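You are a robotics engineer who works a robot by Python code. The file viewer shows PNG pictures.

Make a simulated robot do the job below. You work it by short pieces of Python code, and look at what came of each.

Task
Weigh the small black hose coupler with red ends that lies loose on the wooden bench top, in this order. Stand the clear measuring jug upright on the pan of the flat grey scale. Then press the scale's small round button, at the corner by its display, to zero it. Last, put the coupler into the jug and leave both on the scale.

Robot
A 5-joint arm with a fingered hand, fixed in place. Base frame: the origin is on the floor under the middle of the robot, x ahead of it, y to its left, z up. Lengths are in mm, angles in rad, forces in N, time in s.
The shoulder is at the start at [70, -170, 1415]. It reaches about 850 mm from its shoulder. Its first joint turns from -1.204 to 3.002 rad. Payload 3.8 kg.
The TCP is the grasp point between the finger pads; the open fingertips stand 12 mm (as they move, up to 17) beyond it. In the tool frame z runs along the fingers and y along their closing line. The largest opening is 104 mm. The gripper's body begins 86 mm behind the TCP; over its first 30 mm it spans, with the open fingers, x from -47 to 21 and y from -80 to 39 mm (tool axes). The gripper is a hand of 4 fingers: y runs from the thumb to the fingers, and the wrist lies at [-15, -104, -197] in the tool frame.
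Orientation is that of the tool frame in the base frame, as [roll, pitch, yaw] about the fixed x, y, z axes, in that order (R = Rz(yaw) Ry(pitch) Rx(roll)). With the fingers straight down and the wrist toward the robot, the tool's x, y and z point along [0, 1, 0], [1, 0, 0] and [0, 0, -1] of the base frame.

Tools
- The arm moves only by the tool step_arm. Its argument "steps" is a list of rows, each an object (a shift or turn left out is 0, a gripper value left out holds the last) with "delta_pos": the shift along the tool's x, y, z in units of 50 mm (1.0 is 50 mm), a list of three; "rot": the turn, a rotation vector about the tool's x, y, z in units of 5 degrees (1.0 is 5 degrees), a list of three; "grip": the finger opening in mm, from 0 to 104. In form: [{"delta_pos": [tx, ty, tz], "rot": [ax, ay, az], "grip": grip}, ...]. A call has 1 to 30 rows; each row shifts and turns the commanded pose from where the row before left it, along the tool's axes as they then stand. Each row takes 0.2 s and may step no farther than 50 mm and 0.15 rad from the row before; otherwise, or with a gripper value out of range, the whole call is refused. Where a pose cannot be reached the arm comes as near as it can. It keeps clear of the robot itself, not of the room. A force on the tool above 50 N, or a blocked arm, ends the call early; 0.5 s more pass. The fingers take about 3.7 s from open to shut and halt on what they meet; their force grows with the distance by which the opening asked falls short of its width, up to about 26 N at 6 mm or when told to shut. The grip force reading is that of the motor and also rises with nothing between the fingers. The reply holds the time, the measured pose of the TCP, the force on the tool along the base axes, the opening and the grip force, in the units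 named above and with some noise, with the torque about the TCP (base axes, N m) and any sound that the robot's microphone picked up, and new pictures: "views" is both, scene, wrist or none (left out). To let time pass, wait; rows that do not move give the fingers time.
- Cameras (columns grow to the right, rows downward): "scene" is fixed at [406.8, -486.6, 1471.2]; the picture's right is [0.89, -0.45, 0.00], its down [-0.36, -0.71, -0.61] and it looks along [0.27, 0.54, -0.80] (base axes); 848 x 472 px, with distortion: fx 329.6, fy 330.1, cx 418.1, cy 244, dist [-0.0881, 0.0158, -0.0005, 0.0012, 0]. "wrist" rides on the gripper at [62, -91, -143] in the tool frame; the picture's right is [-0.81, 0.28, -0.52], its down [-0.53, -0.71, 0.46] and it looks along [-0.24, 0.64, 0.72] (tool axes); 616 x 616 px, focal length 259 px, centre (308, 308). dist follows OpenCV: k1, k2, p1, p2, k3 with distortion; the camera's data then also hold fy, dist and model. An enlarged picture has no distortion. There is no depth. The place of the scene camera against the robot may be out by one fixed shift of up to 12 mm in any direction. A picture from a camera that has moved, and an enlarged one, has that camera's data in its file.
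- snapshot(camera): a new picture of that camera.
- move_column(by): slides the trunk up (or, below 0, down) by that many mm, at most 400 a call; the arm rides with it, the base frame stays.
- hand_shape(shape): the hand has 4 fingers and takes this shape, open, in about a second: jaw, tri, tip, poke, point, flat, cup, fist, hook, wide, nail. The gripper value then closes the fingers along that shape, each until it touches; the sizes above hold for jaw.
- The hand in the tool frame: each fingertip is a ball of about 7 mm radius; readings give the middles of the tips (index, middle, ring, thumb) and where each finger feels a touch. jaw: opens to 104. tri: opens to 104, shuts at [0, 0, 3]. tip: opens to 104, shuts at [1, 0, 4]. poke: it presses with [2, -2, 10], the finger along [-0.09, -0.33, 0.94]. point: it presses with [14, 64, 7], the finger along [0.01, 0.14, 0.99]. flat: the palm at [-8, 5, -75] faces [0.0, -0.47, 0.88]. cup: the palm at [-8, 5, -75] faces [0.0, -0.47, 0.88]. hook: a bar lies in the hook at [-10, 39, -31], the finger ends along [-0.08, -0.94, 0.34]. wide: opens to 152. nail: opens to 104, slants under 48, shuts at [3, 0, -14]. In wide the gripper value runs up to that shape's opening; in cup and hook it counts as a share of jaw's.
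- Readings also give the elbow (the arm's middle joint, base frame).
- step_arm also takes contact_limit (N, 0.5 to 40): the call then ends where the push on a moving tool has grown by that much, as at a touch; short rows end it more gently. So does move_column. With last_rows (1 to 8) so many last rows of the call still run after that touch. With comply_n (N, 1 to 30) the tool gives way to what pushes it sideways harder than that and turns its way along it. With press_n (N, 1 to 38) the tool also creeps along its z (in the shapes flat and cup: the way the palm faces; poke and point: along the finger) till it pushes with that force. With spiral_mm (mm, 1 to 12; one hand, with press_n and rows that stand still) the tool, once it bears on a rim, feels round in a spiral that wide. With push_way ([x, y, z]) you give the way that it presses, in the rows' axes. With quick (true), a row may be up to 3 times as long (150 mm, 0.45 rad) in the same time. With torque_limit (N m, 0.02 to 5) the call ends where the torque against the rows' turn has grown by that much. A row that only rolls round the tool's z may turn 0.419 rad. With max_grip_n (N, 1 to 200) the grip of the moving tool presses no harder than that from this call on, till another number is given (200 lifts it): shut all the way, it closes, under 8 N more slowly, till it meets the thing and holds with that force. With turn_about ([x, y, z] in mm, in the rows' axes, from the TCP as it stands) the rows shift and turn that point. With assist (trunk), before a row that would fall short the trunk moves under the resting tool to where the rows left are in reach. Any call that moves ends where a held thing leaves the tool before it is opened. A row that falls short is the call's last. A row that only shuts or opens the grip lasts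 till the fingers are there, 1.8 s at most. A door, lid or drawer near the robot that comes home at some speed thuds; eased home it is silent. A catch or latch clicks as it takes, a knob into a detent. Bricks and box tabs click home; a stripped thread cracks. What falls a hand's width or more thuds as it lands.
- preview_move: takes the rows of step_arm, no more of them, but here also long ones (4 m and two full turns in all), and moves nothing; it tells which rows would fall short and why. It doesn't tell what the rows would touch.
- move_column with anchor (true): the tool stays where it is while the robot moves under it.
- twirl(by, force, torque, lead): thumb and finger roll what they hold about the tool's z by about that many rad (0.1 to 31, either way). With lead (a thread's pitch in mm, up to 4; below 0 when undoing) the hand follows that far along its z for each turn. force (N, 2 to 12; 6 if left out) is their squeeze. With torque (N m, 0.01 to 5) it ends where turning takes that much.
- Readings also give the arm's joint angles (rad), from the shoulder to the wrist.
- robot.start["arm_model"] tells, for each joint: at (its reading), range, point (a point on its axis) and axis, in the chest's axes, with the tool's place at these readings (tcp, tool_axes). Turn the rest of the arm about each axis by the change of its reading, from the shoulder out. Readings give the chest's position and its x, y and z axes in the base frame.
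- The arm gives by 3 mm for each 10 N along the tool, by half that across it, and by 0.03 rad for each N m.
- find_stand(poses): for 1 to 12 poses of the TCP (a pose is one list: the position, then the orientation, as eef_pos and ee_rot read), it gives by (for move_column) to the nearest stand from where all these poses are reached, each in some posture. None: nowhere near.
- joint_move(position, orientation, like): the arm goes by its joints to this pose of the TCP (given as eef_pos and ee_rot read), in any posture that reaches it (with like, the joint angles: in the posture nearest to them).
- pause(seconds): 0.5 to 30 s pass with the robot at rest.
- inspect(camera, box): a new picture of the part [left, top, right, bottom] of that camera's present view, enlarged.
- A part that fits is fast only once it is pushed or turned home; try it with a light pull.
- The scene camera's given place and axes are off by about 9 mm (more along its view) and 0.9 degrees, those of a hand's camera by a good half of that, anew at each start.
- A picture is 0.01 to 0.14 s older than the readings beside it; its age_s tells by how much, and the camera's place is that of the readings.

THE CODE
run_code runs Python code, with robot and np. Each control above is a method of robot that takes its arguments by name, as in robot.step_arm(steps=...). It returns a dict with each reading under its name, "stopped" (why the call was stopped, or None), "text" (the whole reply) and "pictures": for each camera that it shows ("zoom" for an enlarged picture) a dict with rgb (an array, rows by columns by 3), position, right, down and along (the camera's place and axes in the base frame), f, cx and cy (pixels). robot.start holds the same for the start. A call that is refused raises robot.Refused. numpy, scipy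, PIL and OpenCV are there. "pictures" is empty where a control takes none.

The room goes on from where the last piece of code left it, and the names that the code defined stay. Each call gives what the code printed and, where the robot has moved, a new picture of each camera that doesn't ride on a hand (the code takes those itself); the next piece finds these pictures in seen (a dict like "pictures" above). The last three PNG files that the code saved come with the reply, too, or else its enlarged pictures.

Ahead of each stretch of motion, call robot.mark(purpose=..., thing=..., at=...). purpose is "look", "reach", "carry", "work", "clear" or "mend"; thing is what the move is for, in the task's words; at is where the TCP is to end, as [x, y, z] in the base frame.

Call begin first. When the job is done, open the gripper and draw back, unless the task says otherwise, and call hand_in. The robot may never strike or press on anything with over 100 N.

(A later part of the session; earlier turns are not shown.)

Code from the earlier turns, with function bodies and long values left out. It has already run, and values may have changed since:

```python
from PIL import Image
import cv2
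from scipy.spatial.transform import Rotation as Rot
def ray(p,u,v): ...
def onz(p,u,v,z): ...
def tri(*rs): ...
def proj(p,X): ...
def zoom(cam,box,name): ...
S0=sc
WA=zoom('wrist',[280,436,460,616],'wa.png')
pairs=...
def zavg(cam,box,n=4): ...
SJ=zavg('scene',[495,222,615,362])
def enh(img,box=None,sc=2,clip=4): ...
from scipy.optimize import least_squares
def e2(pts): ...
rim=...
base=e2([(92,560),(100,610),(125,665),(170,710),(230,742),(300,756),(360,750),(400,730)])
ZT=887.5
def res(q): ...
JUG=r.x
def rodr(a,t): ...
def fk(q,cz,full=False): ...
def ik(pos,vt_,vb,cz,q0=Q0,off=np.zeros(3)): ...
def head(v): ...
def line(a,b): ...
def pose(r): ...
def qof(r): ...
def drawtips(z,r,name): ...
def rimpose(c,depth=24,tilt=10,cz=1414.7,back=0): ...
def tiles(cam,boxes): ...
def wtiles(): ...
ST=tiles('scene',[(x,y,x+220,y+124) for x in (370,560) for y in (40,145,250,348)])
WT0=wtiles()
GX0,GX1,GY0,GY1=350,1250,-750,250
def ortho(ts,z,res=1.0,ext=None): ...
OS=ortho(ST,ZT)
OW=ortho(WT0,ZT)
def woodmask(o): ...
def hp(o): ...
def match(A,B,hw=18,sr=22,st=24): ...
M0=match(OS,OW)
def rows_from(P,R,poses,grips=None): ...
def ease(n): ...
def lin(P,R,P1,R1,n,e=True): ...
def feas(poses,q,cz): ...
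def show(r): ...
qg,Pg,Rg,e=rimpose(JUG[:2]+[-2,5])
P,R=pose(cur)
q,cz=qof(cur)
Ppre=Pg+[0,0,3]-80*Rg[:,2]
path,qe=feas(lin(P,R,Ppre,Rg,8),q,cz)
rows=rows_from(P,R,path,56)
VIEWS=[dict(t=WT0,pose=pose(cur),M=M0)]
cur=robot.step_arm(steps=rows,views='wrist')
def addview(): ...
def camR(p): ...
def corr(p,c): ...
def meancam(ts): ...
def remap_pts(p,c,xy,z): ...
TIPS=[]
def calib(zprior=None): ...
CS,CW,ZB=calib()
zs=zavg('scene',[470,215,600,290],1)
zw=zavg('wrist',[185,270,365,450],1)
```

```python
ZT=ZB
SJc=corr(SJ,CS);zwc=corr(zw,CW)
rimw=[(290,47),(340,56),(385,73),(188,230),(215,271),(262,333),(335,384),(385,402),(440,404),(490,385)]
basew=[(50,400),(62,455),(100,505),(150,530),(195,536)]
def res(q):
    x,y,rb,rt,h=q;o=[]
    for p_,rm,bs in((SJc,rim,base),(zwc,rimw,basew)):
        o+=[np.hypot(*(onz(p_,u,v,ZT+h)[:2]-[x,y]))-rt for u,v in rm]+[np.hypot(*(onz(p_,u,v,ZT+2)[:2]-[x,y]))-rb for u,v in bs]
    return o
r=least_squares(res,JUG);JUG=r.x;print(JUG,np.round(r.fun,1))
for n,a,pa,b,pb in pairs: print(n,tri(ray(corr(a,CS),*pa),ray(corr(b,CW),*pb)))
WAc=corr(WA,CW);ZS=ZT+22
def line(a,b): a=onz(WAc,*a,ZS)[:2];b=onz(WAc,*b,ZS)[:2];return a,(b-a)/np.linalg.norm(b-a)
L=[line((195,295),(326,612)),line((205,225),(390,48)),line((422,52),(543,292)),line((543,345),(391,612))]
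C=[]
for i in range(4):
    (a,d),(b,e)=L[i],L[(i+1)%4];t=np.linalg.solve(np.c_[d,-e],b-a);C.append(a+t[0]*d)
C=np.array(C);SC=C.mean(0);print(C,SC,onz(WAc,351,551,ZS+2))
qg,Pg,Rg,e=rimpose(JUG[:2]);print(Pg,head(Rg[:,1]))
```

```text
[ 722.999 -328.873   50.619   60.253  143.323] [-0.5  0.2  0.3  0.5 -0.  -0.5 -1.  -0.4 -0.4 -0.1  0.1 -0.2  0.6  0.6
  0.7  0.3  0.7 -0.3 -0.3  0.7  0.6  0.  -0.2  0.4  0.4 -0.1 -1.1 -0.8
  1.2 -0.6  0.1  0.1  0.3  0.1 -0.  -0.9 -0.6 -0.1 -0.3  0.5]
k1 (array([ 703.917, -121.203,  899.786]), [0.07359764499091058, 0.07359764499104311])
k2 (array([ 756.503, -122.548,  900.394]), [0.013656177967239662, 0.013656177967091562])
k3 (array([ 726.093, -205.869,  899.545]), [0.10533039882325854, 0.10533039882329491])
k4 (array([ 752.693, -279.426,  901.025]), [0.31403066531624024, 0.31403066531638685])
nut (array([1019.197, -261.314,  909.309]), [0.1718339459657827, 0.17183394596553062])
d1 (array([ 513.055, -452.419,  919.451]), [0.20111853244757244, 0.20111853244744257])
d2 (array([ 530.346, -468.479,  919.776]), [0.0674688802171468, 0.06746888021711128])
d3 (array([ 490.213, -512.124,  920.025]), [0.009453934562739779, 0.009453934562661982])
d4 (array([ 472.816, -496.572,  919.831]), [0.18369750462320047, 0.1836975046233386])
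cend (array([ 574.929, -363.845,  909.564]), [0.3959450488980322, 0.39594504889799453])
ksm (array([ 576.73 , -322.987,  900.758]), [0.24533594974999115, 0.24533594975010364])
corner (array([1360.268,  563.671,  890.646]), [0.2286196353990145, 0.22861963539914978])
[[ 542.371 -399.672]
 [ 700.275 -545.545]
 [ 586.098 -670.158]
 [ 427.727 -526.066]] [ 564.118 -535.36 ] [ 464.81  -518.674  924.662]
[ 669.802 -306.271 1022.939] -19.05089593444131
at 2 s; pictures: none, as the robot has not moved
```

```python
CMD=path[-1]
def go(poses,grips=None,extra=None,**kw):
    global cur,CMD
    P,R=pose(cur)
    rows=rows_from(P,R,poses,grips)+(extra or [])
    cur=robot.step_arm(steps=rows,**kw);CMD=poses[-1];show(cur)
    P,R=pose(cur);print('err',P-CMD[0],Rot.from_matrix(R@CMD[1].T).as_rotvec(),cur['stopped'])
P,R=pose(cur);q,cz=qof(cur)
path,qe=feas(lin(P,R,Pg,Rg,6),q,cz)
robot.mark(purpose='reach',thing='clear measuring jug',at=Pg.tolist())
go(path,[50,45,40,35,30,30])
zs=zavg('scene',[470,215,620,350],1);drawtips(corr(zs,CS),cur,'t1.png')
zw=zavg('wrist',[185,250,405,470],1);drawtips(corr(zw,CW),cur,'t2.png')
```

```text
t: 3.9
eef_pos: [670.5, -304.8, 1023.7]
ee_rot: [2.966, -0.004, 1.238]
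ft_force: [-0.7, 0.9, 0.7]
torque: [-0.01, -0.03, -0.01]
opening: 29.2
grip_force: 0.1
shape: jaw
fingertips: [[6.1, 21.6, 3.1], [-10.6, 22.9, 4.2], [-26.9, 22.2, -0.5], [0.4, -23.1, 3.3]]
joint angles: [0.513, 0.248, 0.0, 1.353, 0.0, -1.08, 0.3]
elbow: [254.0, -252.1, 1141.5]
joints allow a turn about the tool's z of: [0.0, 0.0]
trunk travel left (down, up): [-868.0, 72.0]
chest position: [0.2, 0.0, 1414.7]
chest axes: [[1.0, 0.0, -0.0001], [0.0, 1.0, 0.0001], [0.0001, -0.0001, 1.0]]
err [0.698 1.471 0.761] [ 0.003 -0.002 -0.   ] None
at 4 s; pictures: scene, t1.png, t2.png
```

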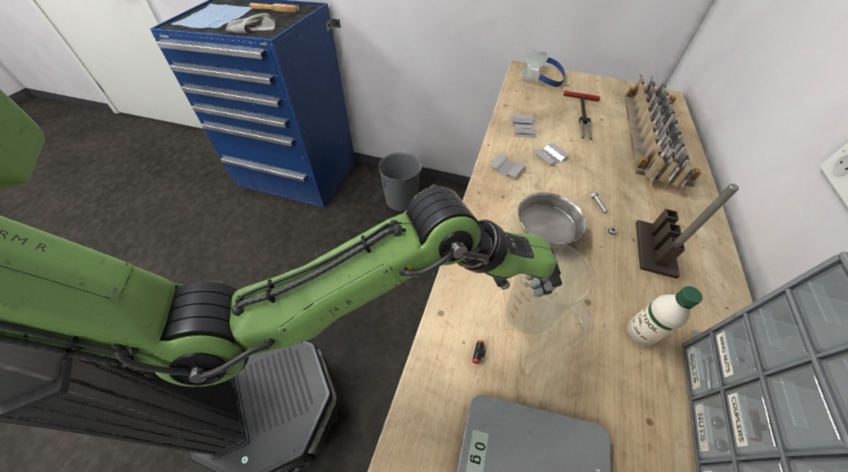

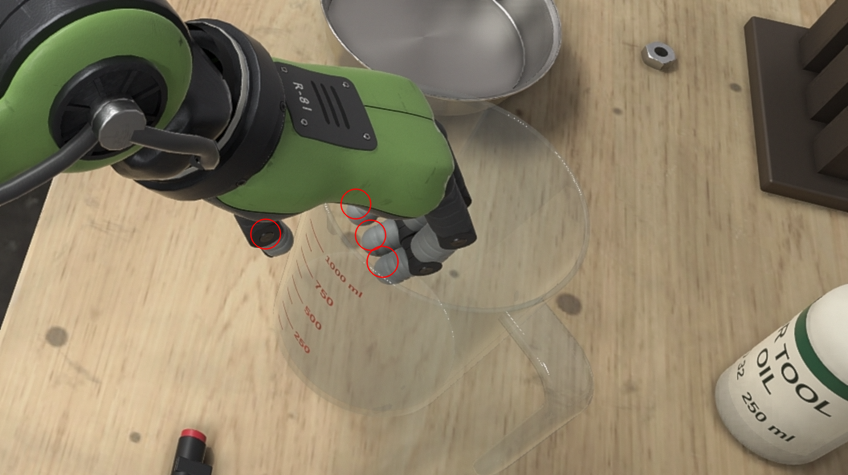

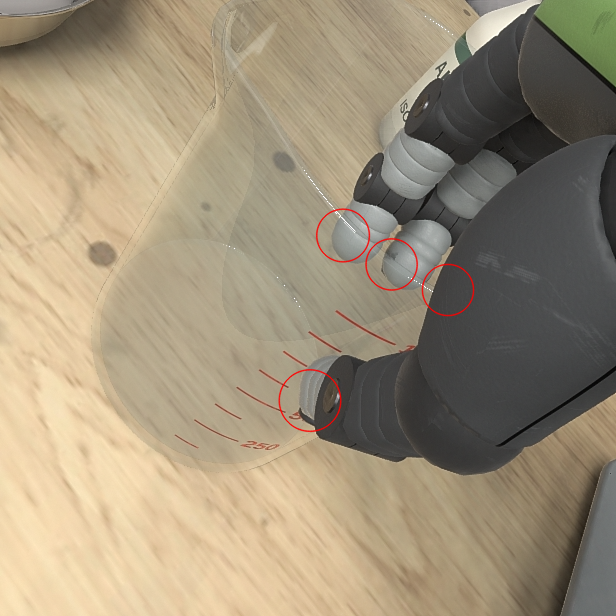

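```python
addview()
cur=robot.step_arm(steps=[{'grip':0},{},{},{}]);show(cur)
zs=zavg('scene',[470,215,620,350],1);drawtips(corr(zs,CS),cur,'t1.png')
zw=zavg('wrist',[185,250,405,470],1);drawtips(corr(zw,CW),cur,'t2.png')
```

```text
matches 210
t: 5.7
eef_pos: [670.4, -305.0, 1023.7]
ee_rot: [2.964, -0.004, 1.238]
ft_force: [-1.0, -0.5, 0.8]
mean force: [0.28, 0.07, 0.27]
torque: [0.03, -0.05, -0.02]
opening: 0.0
grip_force: 25.9
shape: jaw
fingertips: [[6.6, 4.0, 4.3], [-10.8, 4.5, 3.1], [-27.1, 11.2, -0.1], [1.1, -7.0, 1.2]]
touch: [[6.8, 0.5, 3.5], [-10.9, -0.3, 2.7], [-28.8, 5.9, -0.8], [-0.2, -3.0, 4.0]]
joint angles: [0.511, 0.25, 0.0, 1.354, 0.0, -1.079, 0.302]
elbow: [254.0, -252.1, 1141.5]
joints allow a turn about the tool's z of: [0.0, 0.0]
trunk travel left (down, up): [-868.0, 72.0]
chest position: [0.2, 0.0, 1414.7]
chest axes: [[1.0, 0.0, -0.0001], [0.0, 1.0, 0.0001], [0.0001, -0.0001, 1.0]]
at 6 s; pictures: scene, t1.png, t2.png
```

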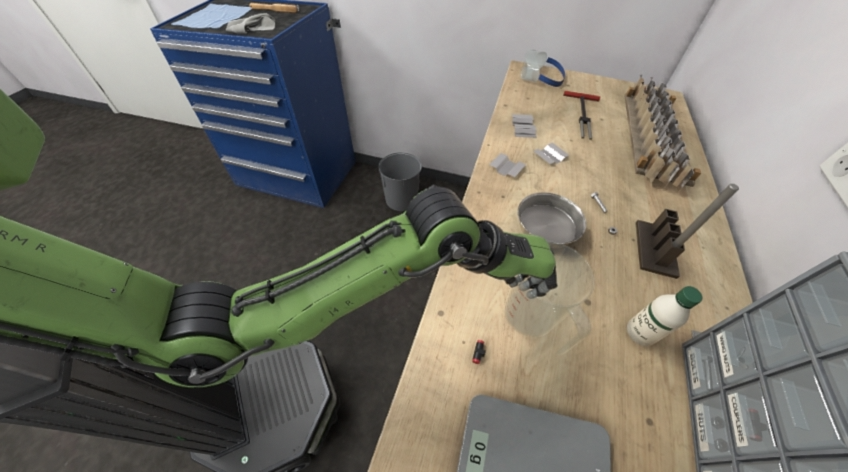

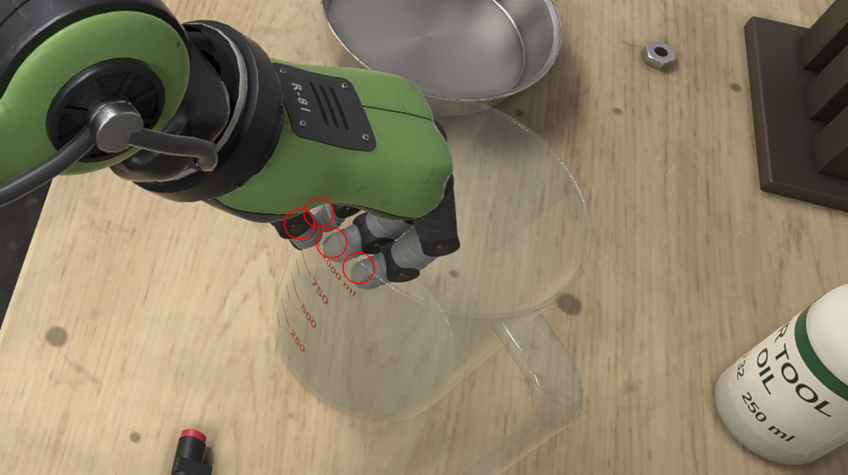

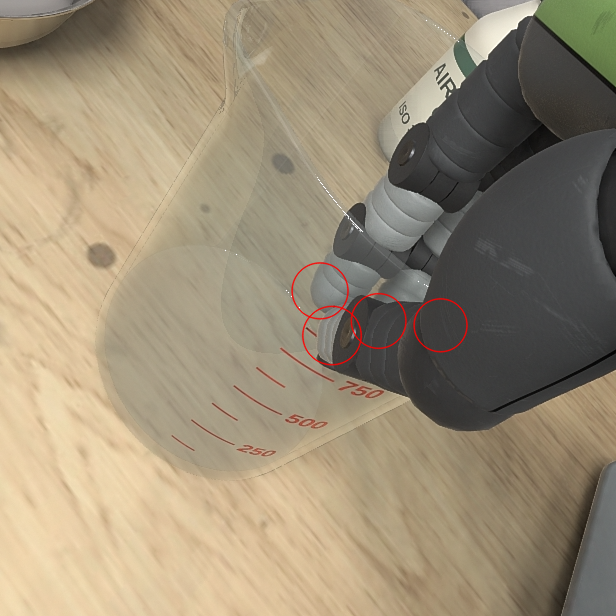

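```python
CS,CW,ZB=calib()
GR=pose(cur);zs_g,zw_g=zs,zw
P,R=pose(cur);q,cz=qof(cur)
path,qe=feas([(P+d,R) for d in np.array([[0,0,4],[0,0,12],[0,0,25],[-2,-3,40],[-6,-10,54],[-12,-20,62]])],q,cz)
robot.mark(purpose='carry',thing='clear measuring jug',at=[545,-497,1044])
go(path,extra=[{},{}])
zs=zavg('scene',[490,215,640,360],1);drawtips(corr(zs,CS),cur,'t1.png')
zw=zavg('wrist',[185,250,405,470],1);drawtips(corr(zw,CW),cur,'t2.png')
```

```text
cs [ -5.916 -13.88    4.91   -0.008   0.005   0.002] cw [-1.39  -0.065  1.139  0.006  0.01   0.002] z 903.2483569518979 sd [2.086 2.956 2.293 0.001 0.003 0.004 2.539 2.47  2.611 0.003 0.003 0.004
 3.534] med 0.20654656678456007
t: 7.4
eef_pos: [658.3, -323.7, 1085.9]
ee_rot: [2.968, 0.0, 1.162]
ft_force: [0.3, 0.2, -2.1]
mean force: [-0.55, -0.33, -1.3]
torque: [0.05, 0.08, -0.01]
opening: 0.0
grip_force: 25.6
shape: jaw
fingertips: [[5.7, 4.1, 4.8], [-11.9, 3.8, 3.0], [-27.1, 10.0, -0.8], [1.1, -7.0, 1.2]]
touch: [[7.4, 1.0, 3.6], [-12.5, -0.1, 1.6], [-28.4, 6.1, -1.7], [-0.6, -2.7, 2.9]]
joint angles: [0.546, 0.3, 0.0, 1.517, 0.0, -1.297, 0.358]
elbow: [262.5, -269.7, 1153.4]
joints allow a turn about the tool's z of: [0.0, 0.0]
trunk travel left (down, up): [-868.0, 72.0]
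chest position: [0.4, -0.2, 1414.7]
chest axes: [[1.0, 0.0, -0.0003], [0.0, 1.0, 0.0003], [0.0003, -0.0003, 1.0]]
err [-0.1  1.3  0.2] [-0.002  0.005  0.003] None
at 7 s; pictures: scene, t1.png, t2.png
```

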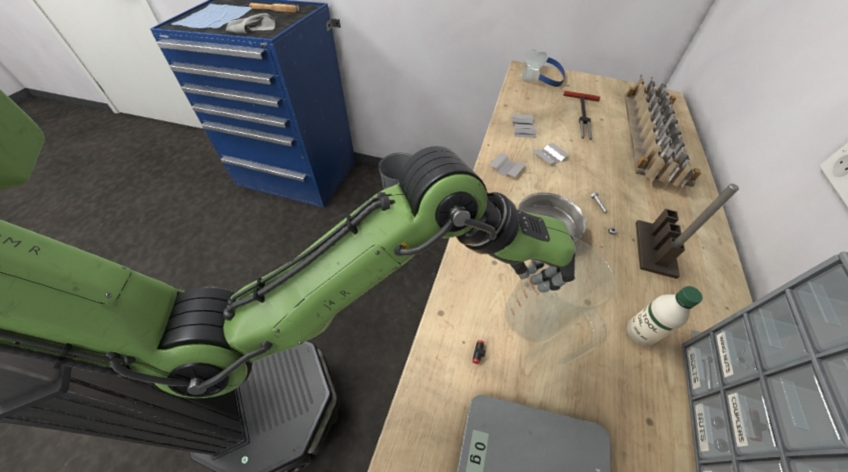

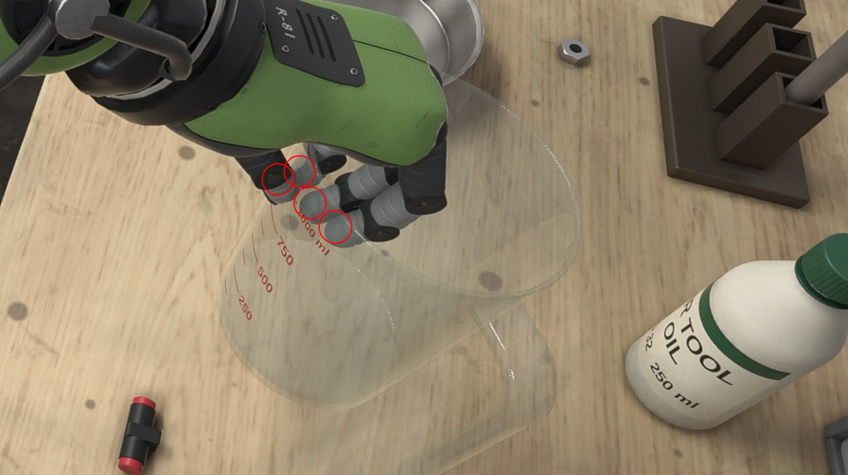

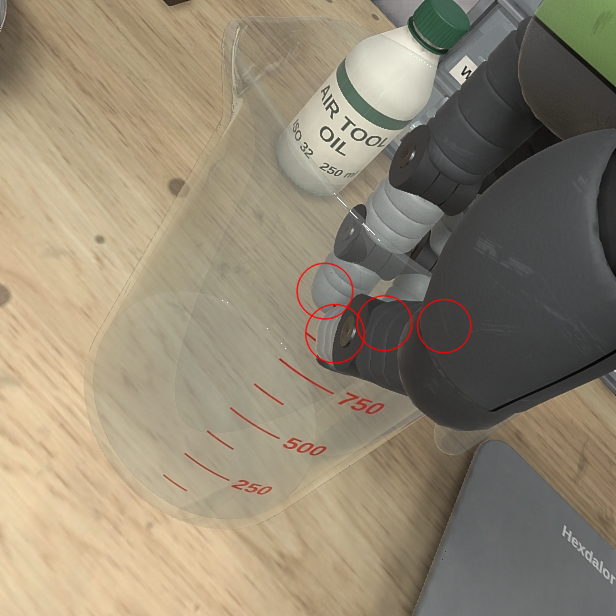

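```python
ZT=902.0
zs=zavg('scene',[490,215,640,370],3);zw=zavg('wrist',[185,250,405,470],3)
Image.fromarray(enh(zs['rgb'],[200,0,620,475],2,3)).save('sj.png')
Image.fromarray(enh(zw['rgb'],[50,0,500,560],2,3)).save('wj.png')
```

```text
at 7 s; pictures: sj.png, wj.png
```

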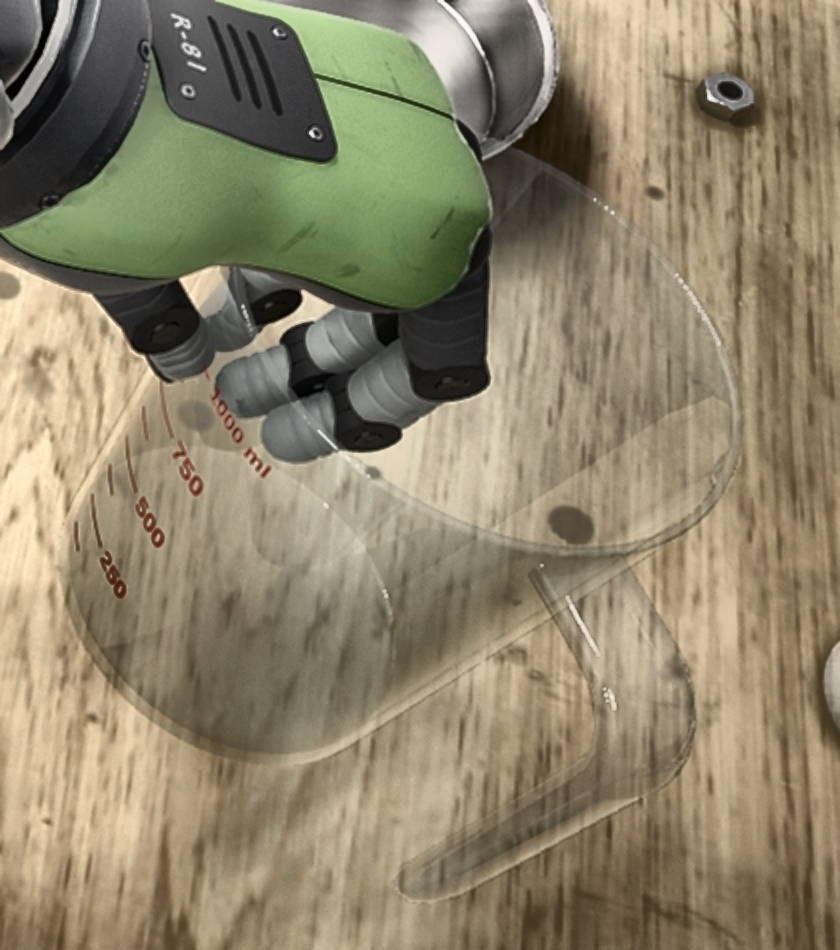

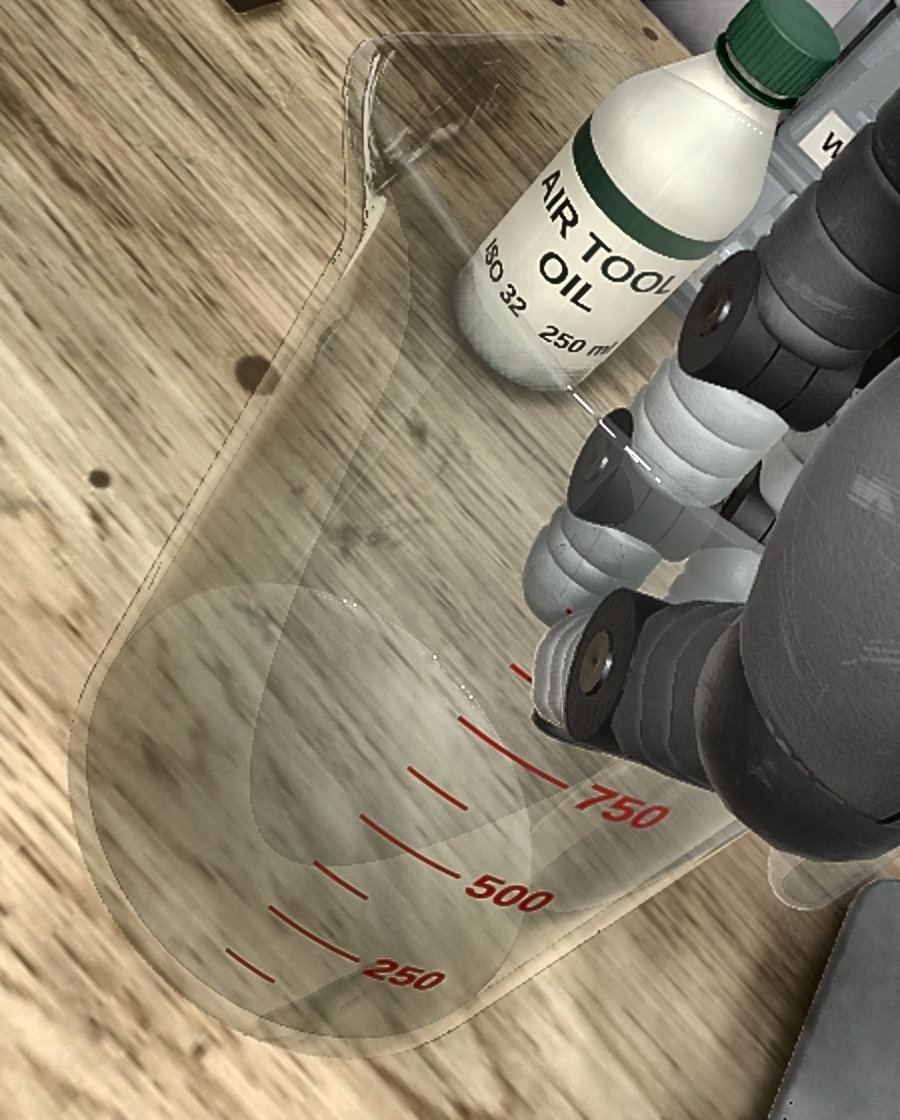

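```python
def e3(pts,ox,oy=0): return [((u+.5)/2-.5+ox,(v+.5)/2-.5+oy) for u,v in pts]
rimS=e3([(520,150),(570,175),(615,210),(680,272),(722,342),(740,420),(730,480),(690,530),(630,553),(560,557),(490,542),(420,510),(365,475),(320,435)],200)
baseS=e3([(62,560),(72,625),(110,690),(170,738),(240,762),(300,764),(340,752)],200)
rimW=e3([(570,392),(635,462),(740,538),(480,275),(580,40),(640,58),(720,95),(762,128)],50)
baseW=e3([(68,780),(82,860),(130,945),(200,1012),(280,1050),(350,1058),(410,1045)],50)
def fitjug(obs,x0):
    def f(x):
        c=x[:3];a=np.array([x[3],x[4],1]);a/=np.linalg.norm(a);o=[]
        for p_,pts,h,rr in obs:
            for uv in pts:
                O,d=ray(p_,*uv);cc=c+a*h
                th=np.linspace(0,2*np.pi,1500);e1=np.cross(a,[1,0,0]);e1/=np.linalg.norm(e1);e2_=np.cross(a,e1)
                X=cc+rr*(np.outer(np.cos(th),e1)+np.outer(np.sin(th),e2_));D=np.linalg.norm(np.cross(X-O,d),axis=1);k=D.argmin()
                t=-np.sin(th[k])*e1+np.cos(th[k])*e2_;n=np.cross(t,d);n/=np.linalg.norm(n);o.append((X[k]-O)@n)
        return o
    r=least_squares(f,x0,x_scale=[1,1,1,.01,.01],diff_step=None);a=np.array([r.x[3],r.x[4],1]);print(np.round(r.fun,1));return r.x[:3],a/np.linalg.norm(a)
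zsc,zwc=corr(zs,CS),corr(zw,CW)
cb,ax=fitjug([(zsc,rimS,JUG[4],JUG[3]),(zsc,baseS,2,JUG[2]),(zwc,rimW,JUG[4],JUG[3]),(zwc,baseW,2,JUG[2])],[695,-345,958,.1,-.05])
print(cb,ax,np.degrees(np.arccos(ax[2])))
P,R=pose(cur);q,cz=qof(cur)
offJ=R.T@(cb-P);upJ=R.T@ax;print(offJ,upJ)
hend=tri(ray(zsc,*e3([(412,885)],200)[0]),ray(zwc,*e3([(800,885)],50)[0]));print('handle end',hend,hend[0]-cb)
hJ=R.T@(hend[0]-P)
for n,a,pa,b,pb in pairs[5:9]: print(n,tri(ray(corr(a,CS),*pa),ray(corr(b,CW),*pb)))
TGT=np.r_[SC+12*np.array([np.cos(np.radians(-42)),np.sin(np.radians(-42))]),922]
q2,e=ik(TGT,upJ,[0,0,1],cz,q,off=offJ);P2,R2,pts=fk(q2,cz,True);print(TGT,q2,e,P2,head(R2[:,1]),'handle',P2+R2@hJ,pts)
```

```text
[-0.1  0.2 -0.5 -0.1 -0.4 -0.7 -0.4 -0.1 -0.3  0.1  0.2 -0.1 -0.  -0.1
 -1.8 -0.2  1.1  1.   0.1 -0.   0.1 -0.4 -0.  -0.7 -0.3 -0.2  0.3  0.9
 -0.  -0.   0.5  0.4  0.5  0.3 -0.3 -1.2]
[ 687.544 -349.999  959.147] [ 0.141 -0.042  0.989] 8.476475357961435
[-12.507  14.835 131.289] [ 0.018  0.315 -0.949]
handle end (array([ 661.582, -439.423,  993.524]), [0.11939574969869168, 0.11939574969877047]) [-25.962 -89.424  34.377]
d1 (array([ 512.598, -451.756,  922.147]), [0.10120741432947714, 0.10120741432947489])
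d2 (array([ 529.79 , -467.742,  922.468]), [0.028878985368534567, 0.028878985368650172])
d3 (array([ 489.833, -511.119,  922.798]), [0.10809566664310866, 0.10809566664312195])
d4 (array([ 472.536, -495.639,  922.608]), [0.08045238802813062, 0.08045238802822109])
[ 573.035 -543.39   922.   ] [ 0.116  0.728  1.66  -1.103  0.955] 1.7785687597863204e-13 [ 540.391 -497.41  1042.139] -44.403163832700564 handle [ 513.078 -614.791  956.05 ] [array([  70. , -100.2, 1414.8]), array([  69.996, -169.4  , 1414.801]), array([ 128.698, -395.3  , 1166.476]), array([ 412.139, -398.138, 1196.229]), array([ 445.051, -429.13 , 1164.937])]
at 7 s; pictures: none, as the robot has not moved
```

```python
path=[];qq=q
for s in ease(10):
    c=cb+(TGT+[0,0,18]-cb)*s;c[2]+=14*np.sin(np.pi*s)
    a=ax+(np.array([0,0,1])-ax)*min(1,s*1.3)
    qq,e=ik(c,upJ,a,cz,qq,off=offJ);path.append(fk(qq,cz))
print(robot.preview_move(steps=rows_from(P,R,path))['text'])
robot.mark(purpose='carry',thing='clear measuring jug',at=P2.tolist())
go(path,extra=[{},{},{}])
zw_prev=zw
zs=zavg('scene',[450,340,660,472],1);zw=zavg('wrist',[185,250,405,470],3)
Image.fromarray(zs['rgb']).save('sj.png')
Image.fromarray(enh(zw['rgb'],[50,0,500,616],2,3)).save('wj.png')
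Image.fromarray(robot.snapshot(camera='wrist')['pictures']['wrist']['rgb']).save('w.png')
```

```text
every row is in reach
fingertips at the last pose, as now bent (base frame): [[550.0, -497.0, 1058.0], [536.0, -509.0, 1059.0], [529.0, -523.0, 1064.0], [538.0, -493.0, 1056.0]]
t: 10.3
eef_pos: [542.2, -498.6, 1059.6]
ee_rot: [2.817, -0.021, 0.775]
ft_force: [0.9, -0.3, -1.5]
mean force: [0.04, -0.1, -1.56]
torque: [0.07, 0.03, 0.03]
opening: 0.0
grip_force: 25.6
shape: jaw
fingertips: [[5.7, 4.1, 4.8], [-9.7, 4.2, 2.4], [-27.4, 11.1, -0.9], [1.1, -7.8, 1.7]]
touch: [[7.8, 0.6, 2.6], [-10.1, 0.2, 1.8], [-28.8, 6.0, -2.2], [0.3, -3.6, 3.3]]
joint angles: [0.14, 0.738, 0.0, 1.691, 0.0, -1.166, 0.963]
elbow: [134.3, -398.1, 1170.8]
joints allow a turn about the tool's z of: [0.0, 0.0]
trunk travel left (down, up): [-868.0, 72.0]
chest position: [0.2, -0.5, 1414.7]
chest axes: [[1.0, 0.0, -0.0002], [0.0, 1.0, 0.0005], [0.0002, -0.0005, 1.0]]
err [ 0.389 -2.166 -0.539] [-0.001 -0.005  0.004] None
at 10 s; pictures: scene, sj.png, wj.png, w.png
```

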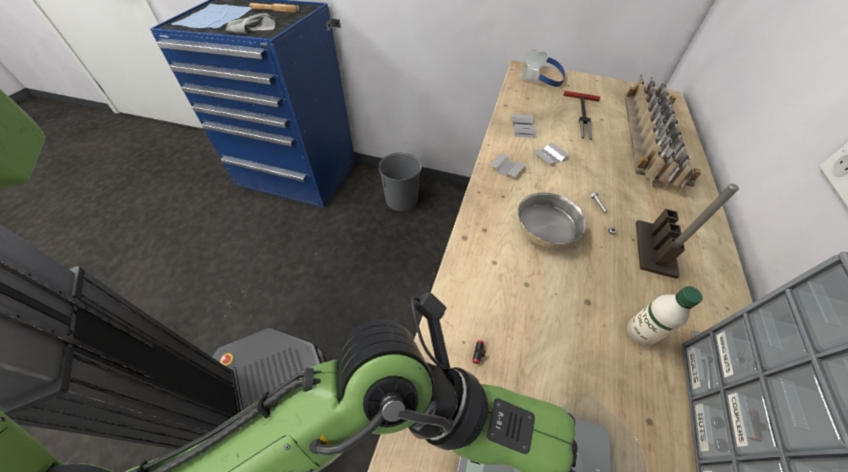

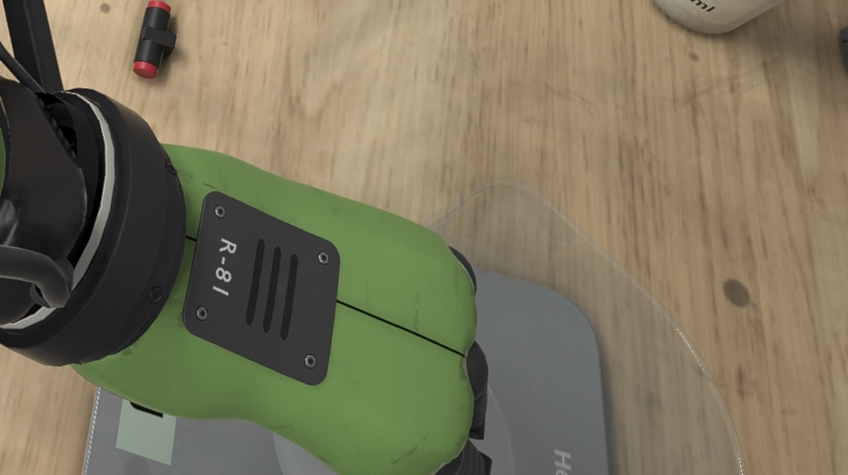

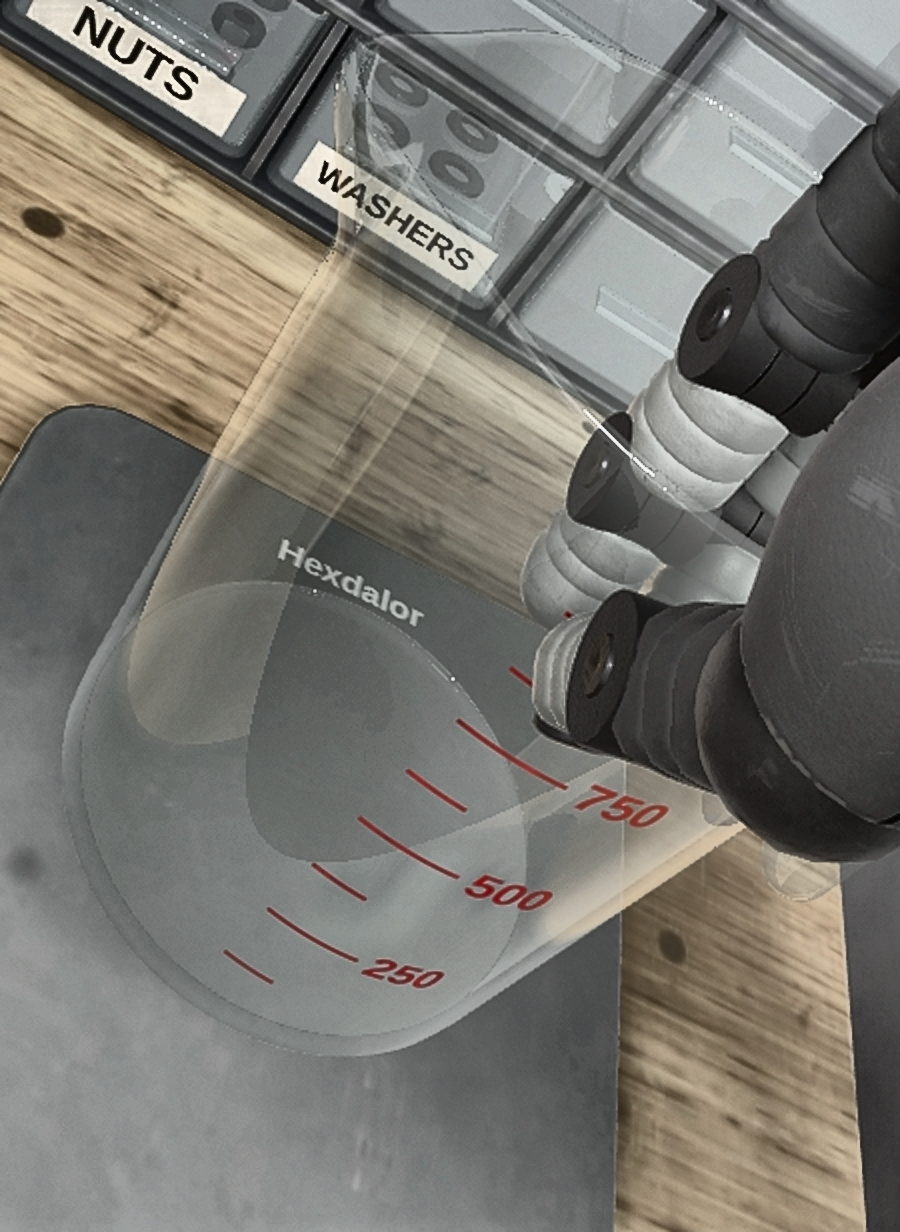

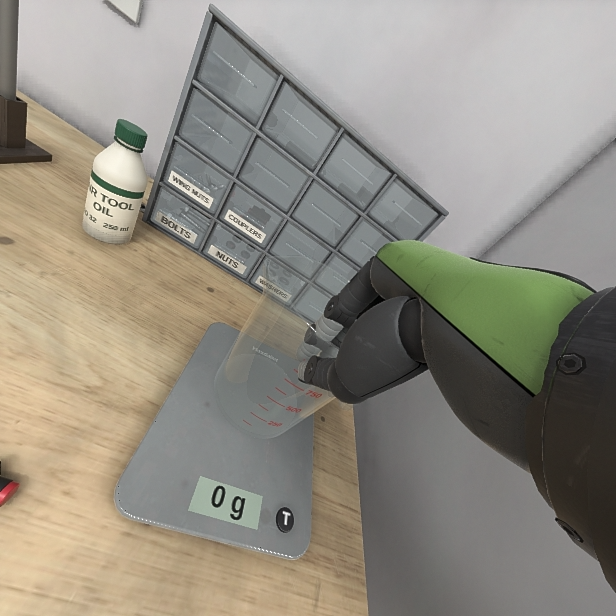

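```python
addview()
WBTN=zavg('wrist',[180,440,320,580],1);Image.fromarray(WBTN['rgb']).save('b.png')
P,R=pose(cur);q,cz=qof(cur)
path,qe=feas([(P+[0,0,-d],R) for d in (4,8,11,13,15,17,19,21,23,25)],q,cz)
robot.mark(purpose='carry',thing='clear measuring jug',at=(P+[0,0,-18]).tolist())
go(path,contact_limit=2.5)
Image.fromarray(robot.snapshot(camera='wrist')['pictures']['wrist']['rgb']).save('w.png')
zw=zavg('wrist',[185,250,405,470],3)
Image.fromarray(enh(zw['rgb'],[50,0,500,616],2,3)).save('wj.png')
```

```text
matches 95
t: 12.7
eef_pos: [542.5, -498.0, 1042.1]
ee_rot: [2.822, -0.024, 0.807]
ft_force: [0.9, 0.9, 0.1]
torque: [0.06, 0.01, 0.02]
opening: 0.0
grip_force: 25.5
shape: jaw
fingertips: [[5.7, 4.1, 4.8], [-9.7, 4.2, 2.4], [-27.4, 11.1, -0.9], [1.1, -7.8, 1.7]]
touch: [[6.6, -0.1, 3.1], [-10.3, 0.0, 1.7], [-29.1, 6.3, -2.1], [-0.6, -2.4, 3.2]]
joint angles: [0.117, 0.724, 0.0, 1.655, 0.0, -1.093, 0.953]
elbow: [130.1, -395.6, 1163.8]
joints allow a turn about the tool's z of: [0.0, 0.0]
trunk travel left (down, up): [-868.0, 72.0]
chest position: [-0.1, -0.1, 1414.7]
chest axes: [[1.0, 0.0, 0.0], [0.0, 1.0, 0.0002], [0.0, -0.0002, 1.0]]
stopped in row 10: the force on the tool changed by as much as was asked; the commanded pose now lies on the row's line, as far along as the tool got
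err [0.3 0.6 7.5] [ 0.006  0.002 -0.012] stopped in row 10: the force on the tool changed by as much as was asked; the commanded pose now lies on the row's line, as far along as the tool got
at 13 s; pictures: scene, b.png, w.png, wj.png
```

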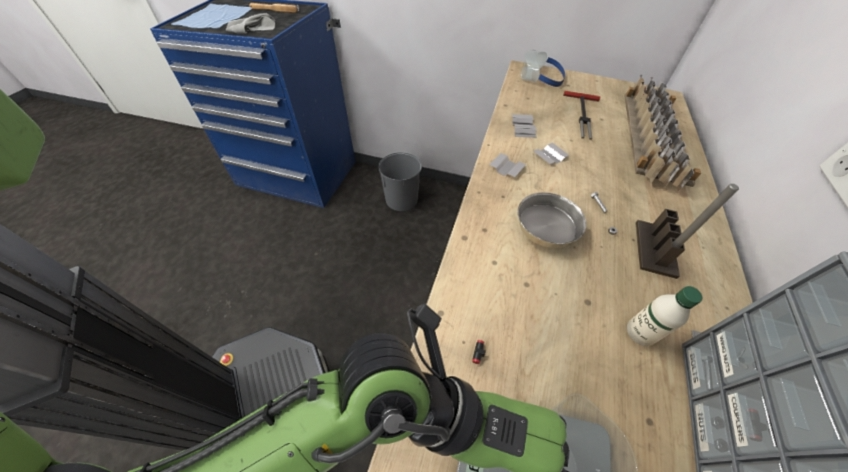

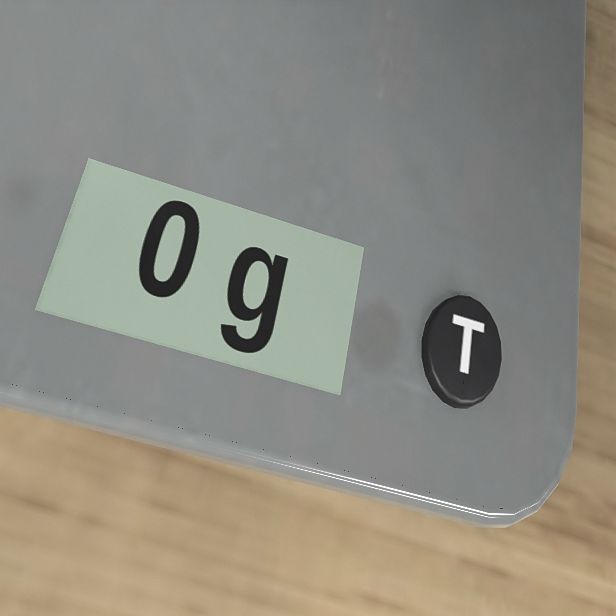

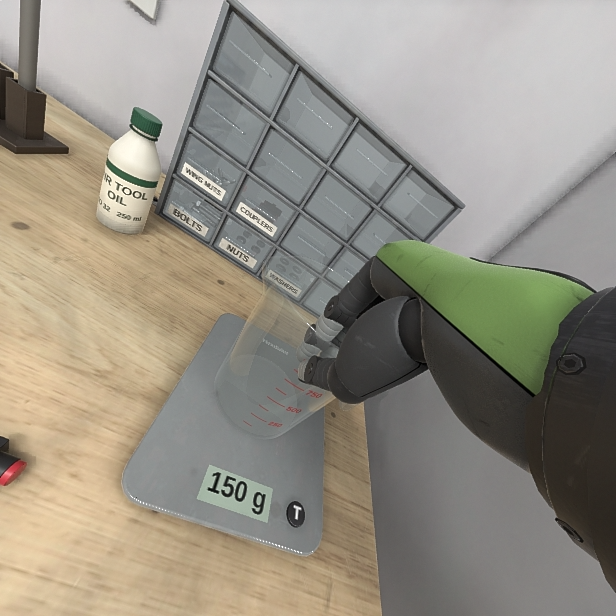

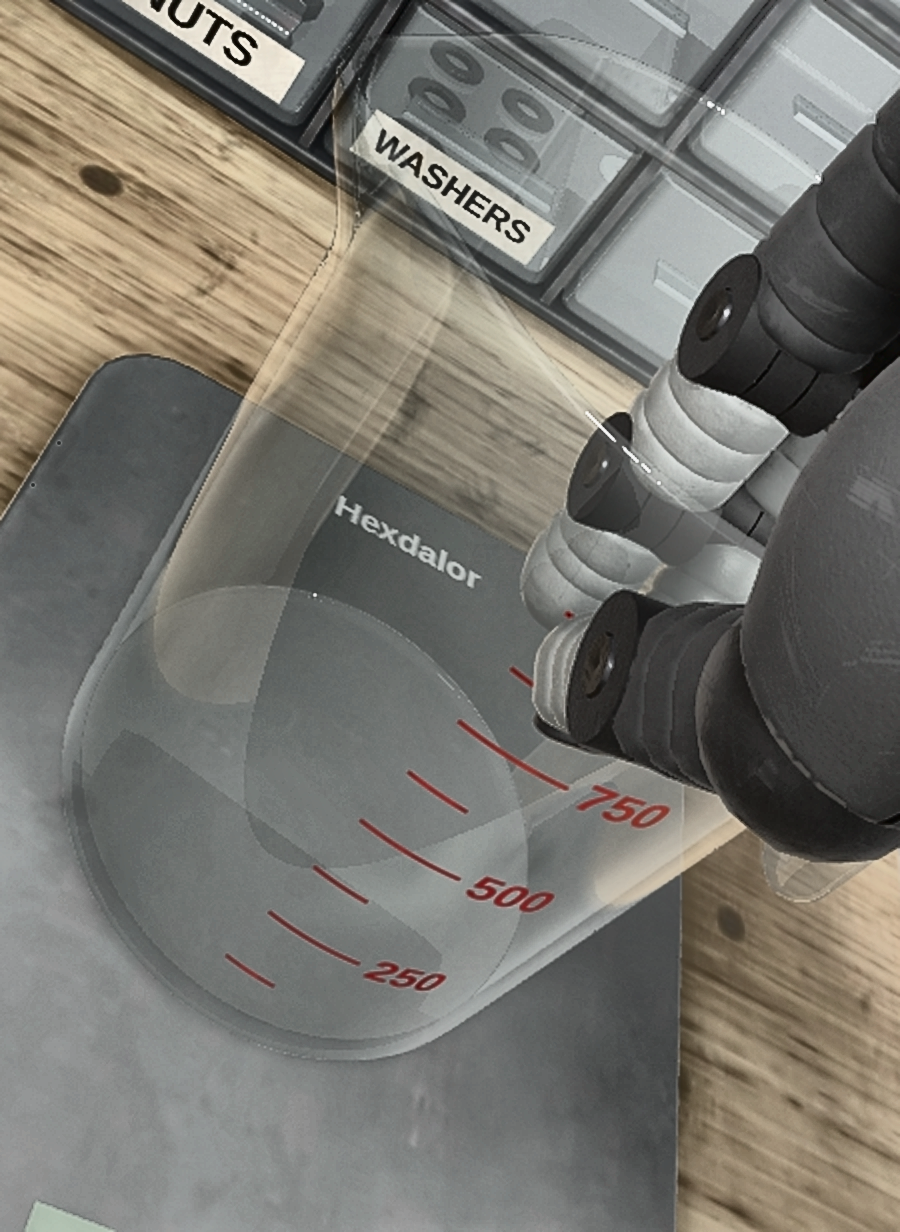

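```python
P,R=pose(cur);q,cz=qof(cur)
JB=P+R@offJ;print('jug base',JB)
WBTN2=zavg('wrist',[180,440,320,580],1)
CS,CW,ZB=calib((902.5,2))
print('btn',tri(ray(corr(WA,CW),353,549),ray(corr(WBTN,CW),466,346)))
for a,b in [((248,364),(36,309)),((279,329),(89,158)),((338,467),(364,247)),((309,509),(340,395))]: print(tri(ray(corr(WA,CW),*a),ray(corr(WBTN,CW),*b)))
robot.mark(purpose='clear',thing='clear measuring jug',at=[490,-500,1100])
cur=robot.step_arm(steps=[{'grip':30}]);show(cur)
P,R=pose(cur)
b=-R[:,2]*.6+np.array([0,0,.4]);b/=b[2]
pts=[P+b*6,P+b*18,P+b*34,P+b*50,np.array([520,-492,1102]),np.array([497,-499,1104]),np.array([482,-505,1100])]
path,qe=feas([(p_,R) for p_ in pts],q,cz)
go(path)
Image.fromarray(robot.snapshot(camera='wrist')['pictures']['wrist']['rgb']).save('w.png')
Image.fromarray(WBTN2['rgb']).save('b.png')
```

```text
jug base [ 575.805 -543.222  921.854]
cs [ -8.007 -14.497   3.565  -0.008   0.003   0.   ] cw [-3.383  0.201 -1.682  0.008  0.008  0.001] z 901.9917955335543 sd [1.586 2.109 1.811 0.001 0.003 0.004 1.633 1.9   1.699 0.003 0.003 0.003
 1.8  ] med 0.20459561669346726
btn (array([ 463.288, -519.792,  924.901]), [0.3978770623445614, 0.39787706234452574])
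(array([ 510.853, -450.564,  921.399]), [0.3110775436300035, 0.31107754363006446])
(array([ 528.155, -466.148,  922.15 ]), [0.1275890398569873, 0.1275890398570172])
(array([ 488.168, -509.87 ,  922.321]), [0.08655959173896806, 0.08655959173899529])
(array([ 470.892, -493.01 ,  923.747]), [0.22694653883411903, 0.22694653883403407])
t: 13.9
eef_pos: [541.6, -497.7, 1039.9]
ee_rot: [2.819, -0.024, 0.807]
ft_force: [-1.0, 0.2, -0.3]
mean force: [-0.18, -0.09, 0.24]
torque: [-0.02, -0.01, 0.0]
opening: 28.4
grip_force: 0.1
shape: jaw
fingertips: [[6.0, 21.9, 4.6], [-11.0, 21.4, 4.1], [-26.7, 23.3, -0.4], [0.0, -22.5, 1.9]]
joint angles: [0.113, 0.726, 0.0, 1.653, 0.0, -1.087, 0.956]
elbow: [128.3, -393.7, 1166.2]
joints allow a turn about the tool's z of: [0.0, 0.0]
trunk travel left (down, up): [-868.0, 72.0]
chest position: [0.0, -0.1, 1414.7]
chest axes: [[1.0, 0.0, 0.0], [0.0, 1.0, 0.0002], [0.0, -0.0002, 1.0]]
t: 15.7
eef_pos: [480.6, -504.2, 1101.7]
ee_rot: [2.819, -0.022, 0.544]
ft_force: [-0.6, -0.7, 0.2]
torque: [-0.01, 0.01, 0.05]
opening: 28.6
grip_force: 0.0
shape: jaw
fingertips: [[6.0, 21.9, 4.6], [-11.0, 21.4, 4.1], [-26.7, 23.5, -0.1], [0.0, -22.5, 1.9]]
joint angles: [0.038, 0.876, 0.0, 1.93, 0.0, -1.501, 1.225]
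elbow: [105.5, -432.2, 1199.3]
joints allow a turn about the tool's z of: [0.0, 0.0]
trunk travel left (down, up): [-868.0, 72.0]
chest position: [0.1, -0.2, 1414.7]
chest axes: [[1.0, 0.0, -0.0001], [0.0, 1.0, 0.0002], [0.0001, -0.0002, 1.0]]
err [-1.4  0.8  1.7] [-0.001  0.002 -0.   ] None
at 16 s; pictures: scene, w.png, b.png
```

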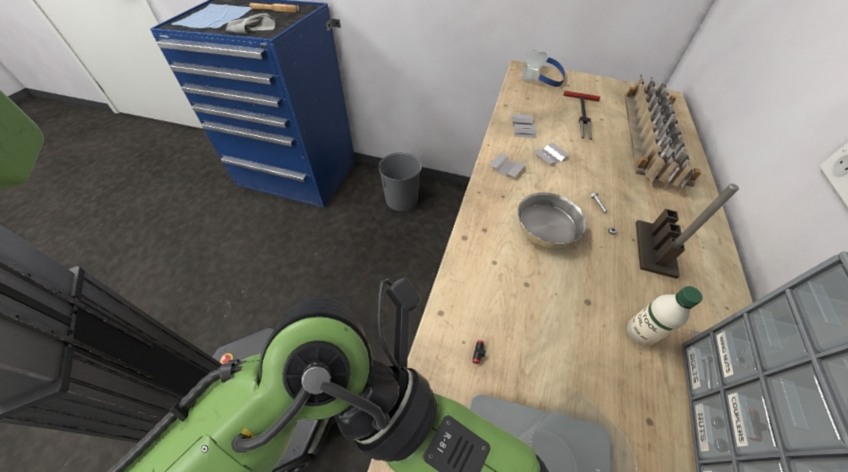

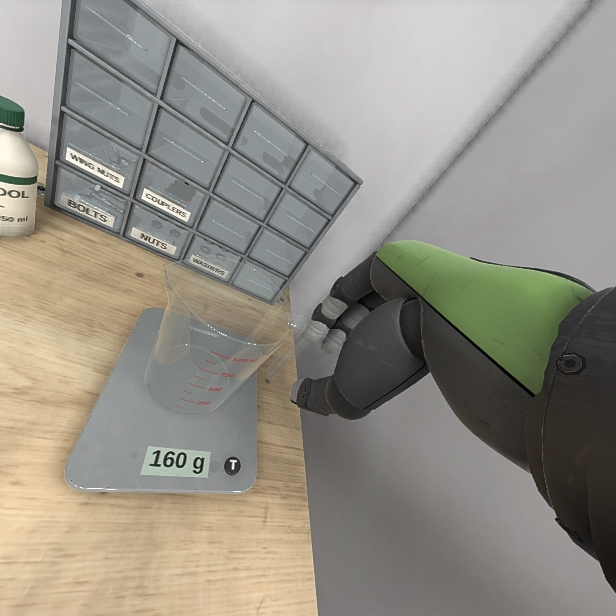

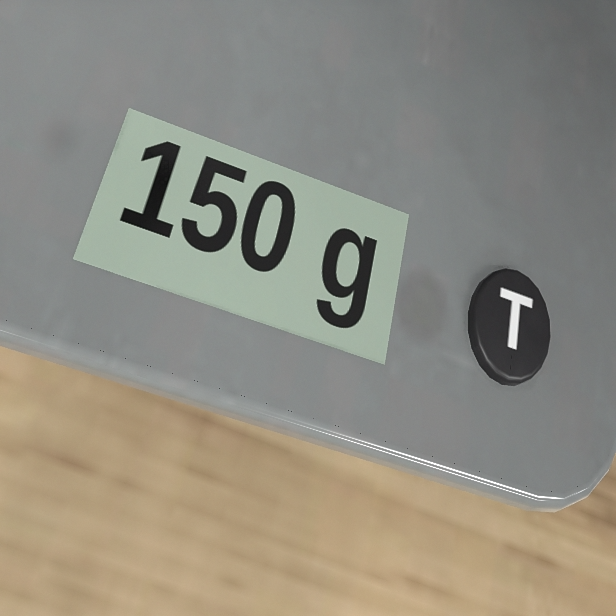

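```python
addview()
WJ3=zavg('wrist',[120,250,320,450],3)
BTN=np.array([463.3,-519.8,925.0]);TIP=np.array([2,-2,10.])
robot.mark(purpose='reach',thing="scale's small round button",at=(BTN+[0,0,25]).tolist())
cur=robot.hand_shape(shape='poke');show(cur)
P,R=pose(cur);q,cz=qof(cur)
dn=np.array([-0.04,-0.28,0.96])
qb,e=ik(BTN+[0,0,16],dn,[0,0,-1],cz,q,off=TIP);Pb,Rb=fk(qb,cz);print(qb,e,Pb,head(Rb[:,1]))
path,qe=feas(lin(P,R,Pb,Rb,9),q,cz)
box=np.array([[x,y,z] for x in(-47,23) for y in(-55,0,41) for z in(-129,-90,-50,-10)])
for p_,r_ in path:
    X=p_+box@r_.T;m=X[:,2]<1075
    if m.any(): print(p_.round(),np.hypot(*(X[m,:2]-JB[:2]).T).min().round())
print(robot.preview_move(steps=rows_from(P,R,path))['text'])
Image.fromarray(enh(WJ3['rgb'],None,1.5,3)).save('wj.png')
```

```text
matches 51
t: 17.3
eef_pos: [480.8, -504.2, 1101.4]
ee_rot: [2.819, -0.021, 0.544]
ft_force: [0.3, 0.4, -0.2]
torque: [0.0, -0.03, -0.01]
opening: 0.0
grip_force: 0.0
shape: poke
fingertips: [[1.5, 6.0, 5.3], [-8.7, -3.5, -41.5], [-25.6, -6.9, -50.7], [10.6, -0.1, -36.5]]
joint angles: [0.04, 0.874, 0.0, 1.927, 0.0, -1.501, 1.222]
elbow: [107.6, -430.3, 1199.9]
trunk travel left (down, up): [-868.0, 72.0]
chest position: [0.0, -0.1, 1414.7]
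chest axes: [[1.0, 0.0, 0.0], [0.0, 1.0, 0.0002], [0.0, -0.0002, 1.0]]
[-0.198  0.824  1.588 -0.767  1.165] 1.0298022992683906e-11 [ 461.073 -521.064  951.072] -40.97868403489606
[ 477. -507. 1075.] 145.0
[ 475. -509. 1057.] 98.0
[ 472. -511. 1037.] 66.0
[ 470. -514. 1016.] 68.0
[ 467. -516.  996.] 70.0
[ 465. -518.  977.] 71.0
[ 463. -520.  962.] 73.0
[ 461. -521.  951.] 74.0
every row is in reach
fingertips at the last pose, as now bent (base frame): [[469.0, -526.0, 949.0], [444.0, -520.0, 991.0], [428.0, -528.0, 997.0], [460.0, -509.0, 987.0]]
at 17 s; pictures: scene, wj.png
```

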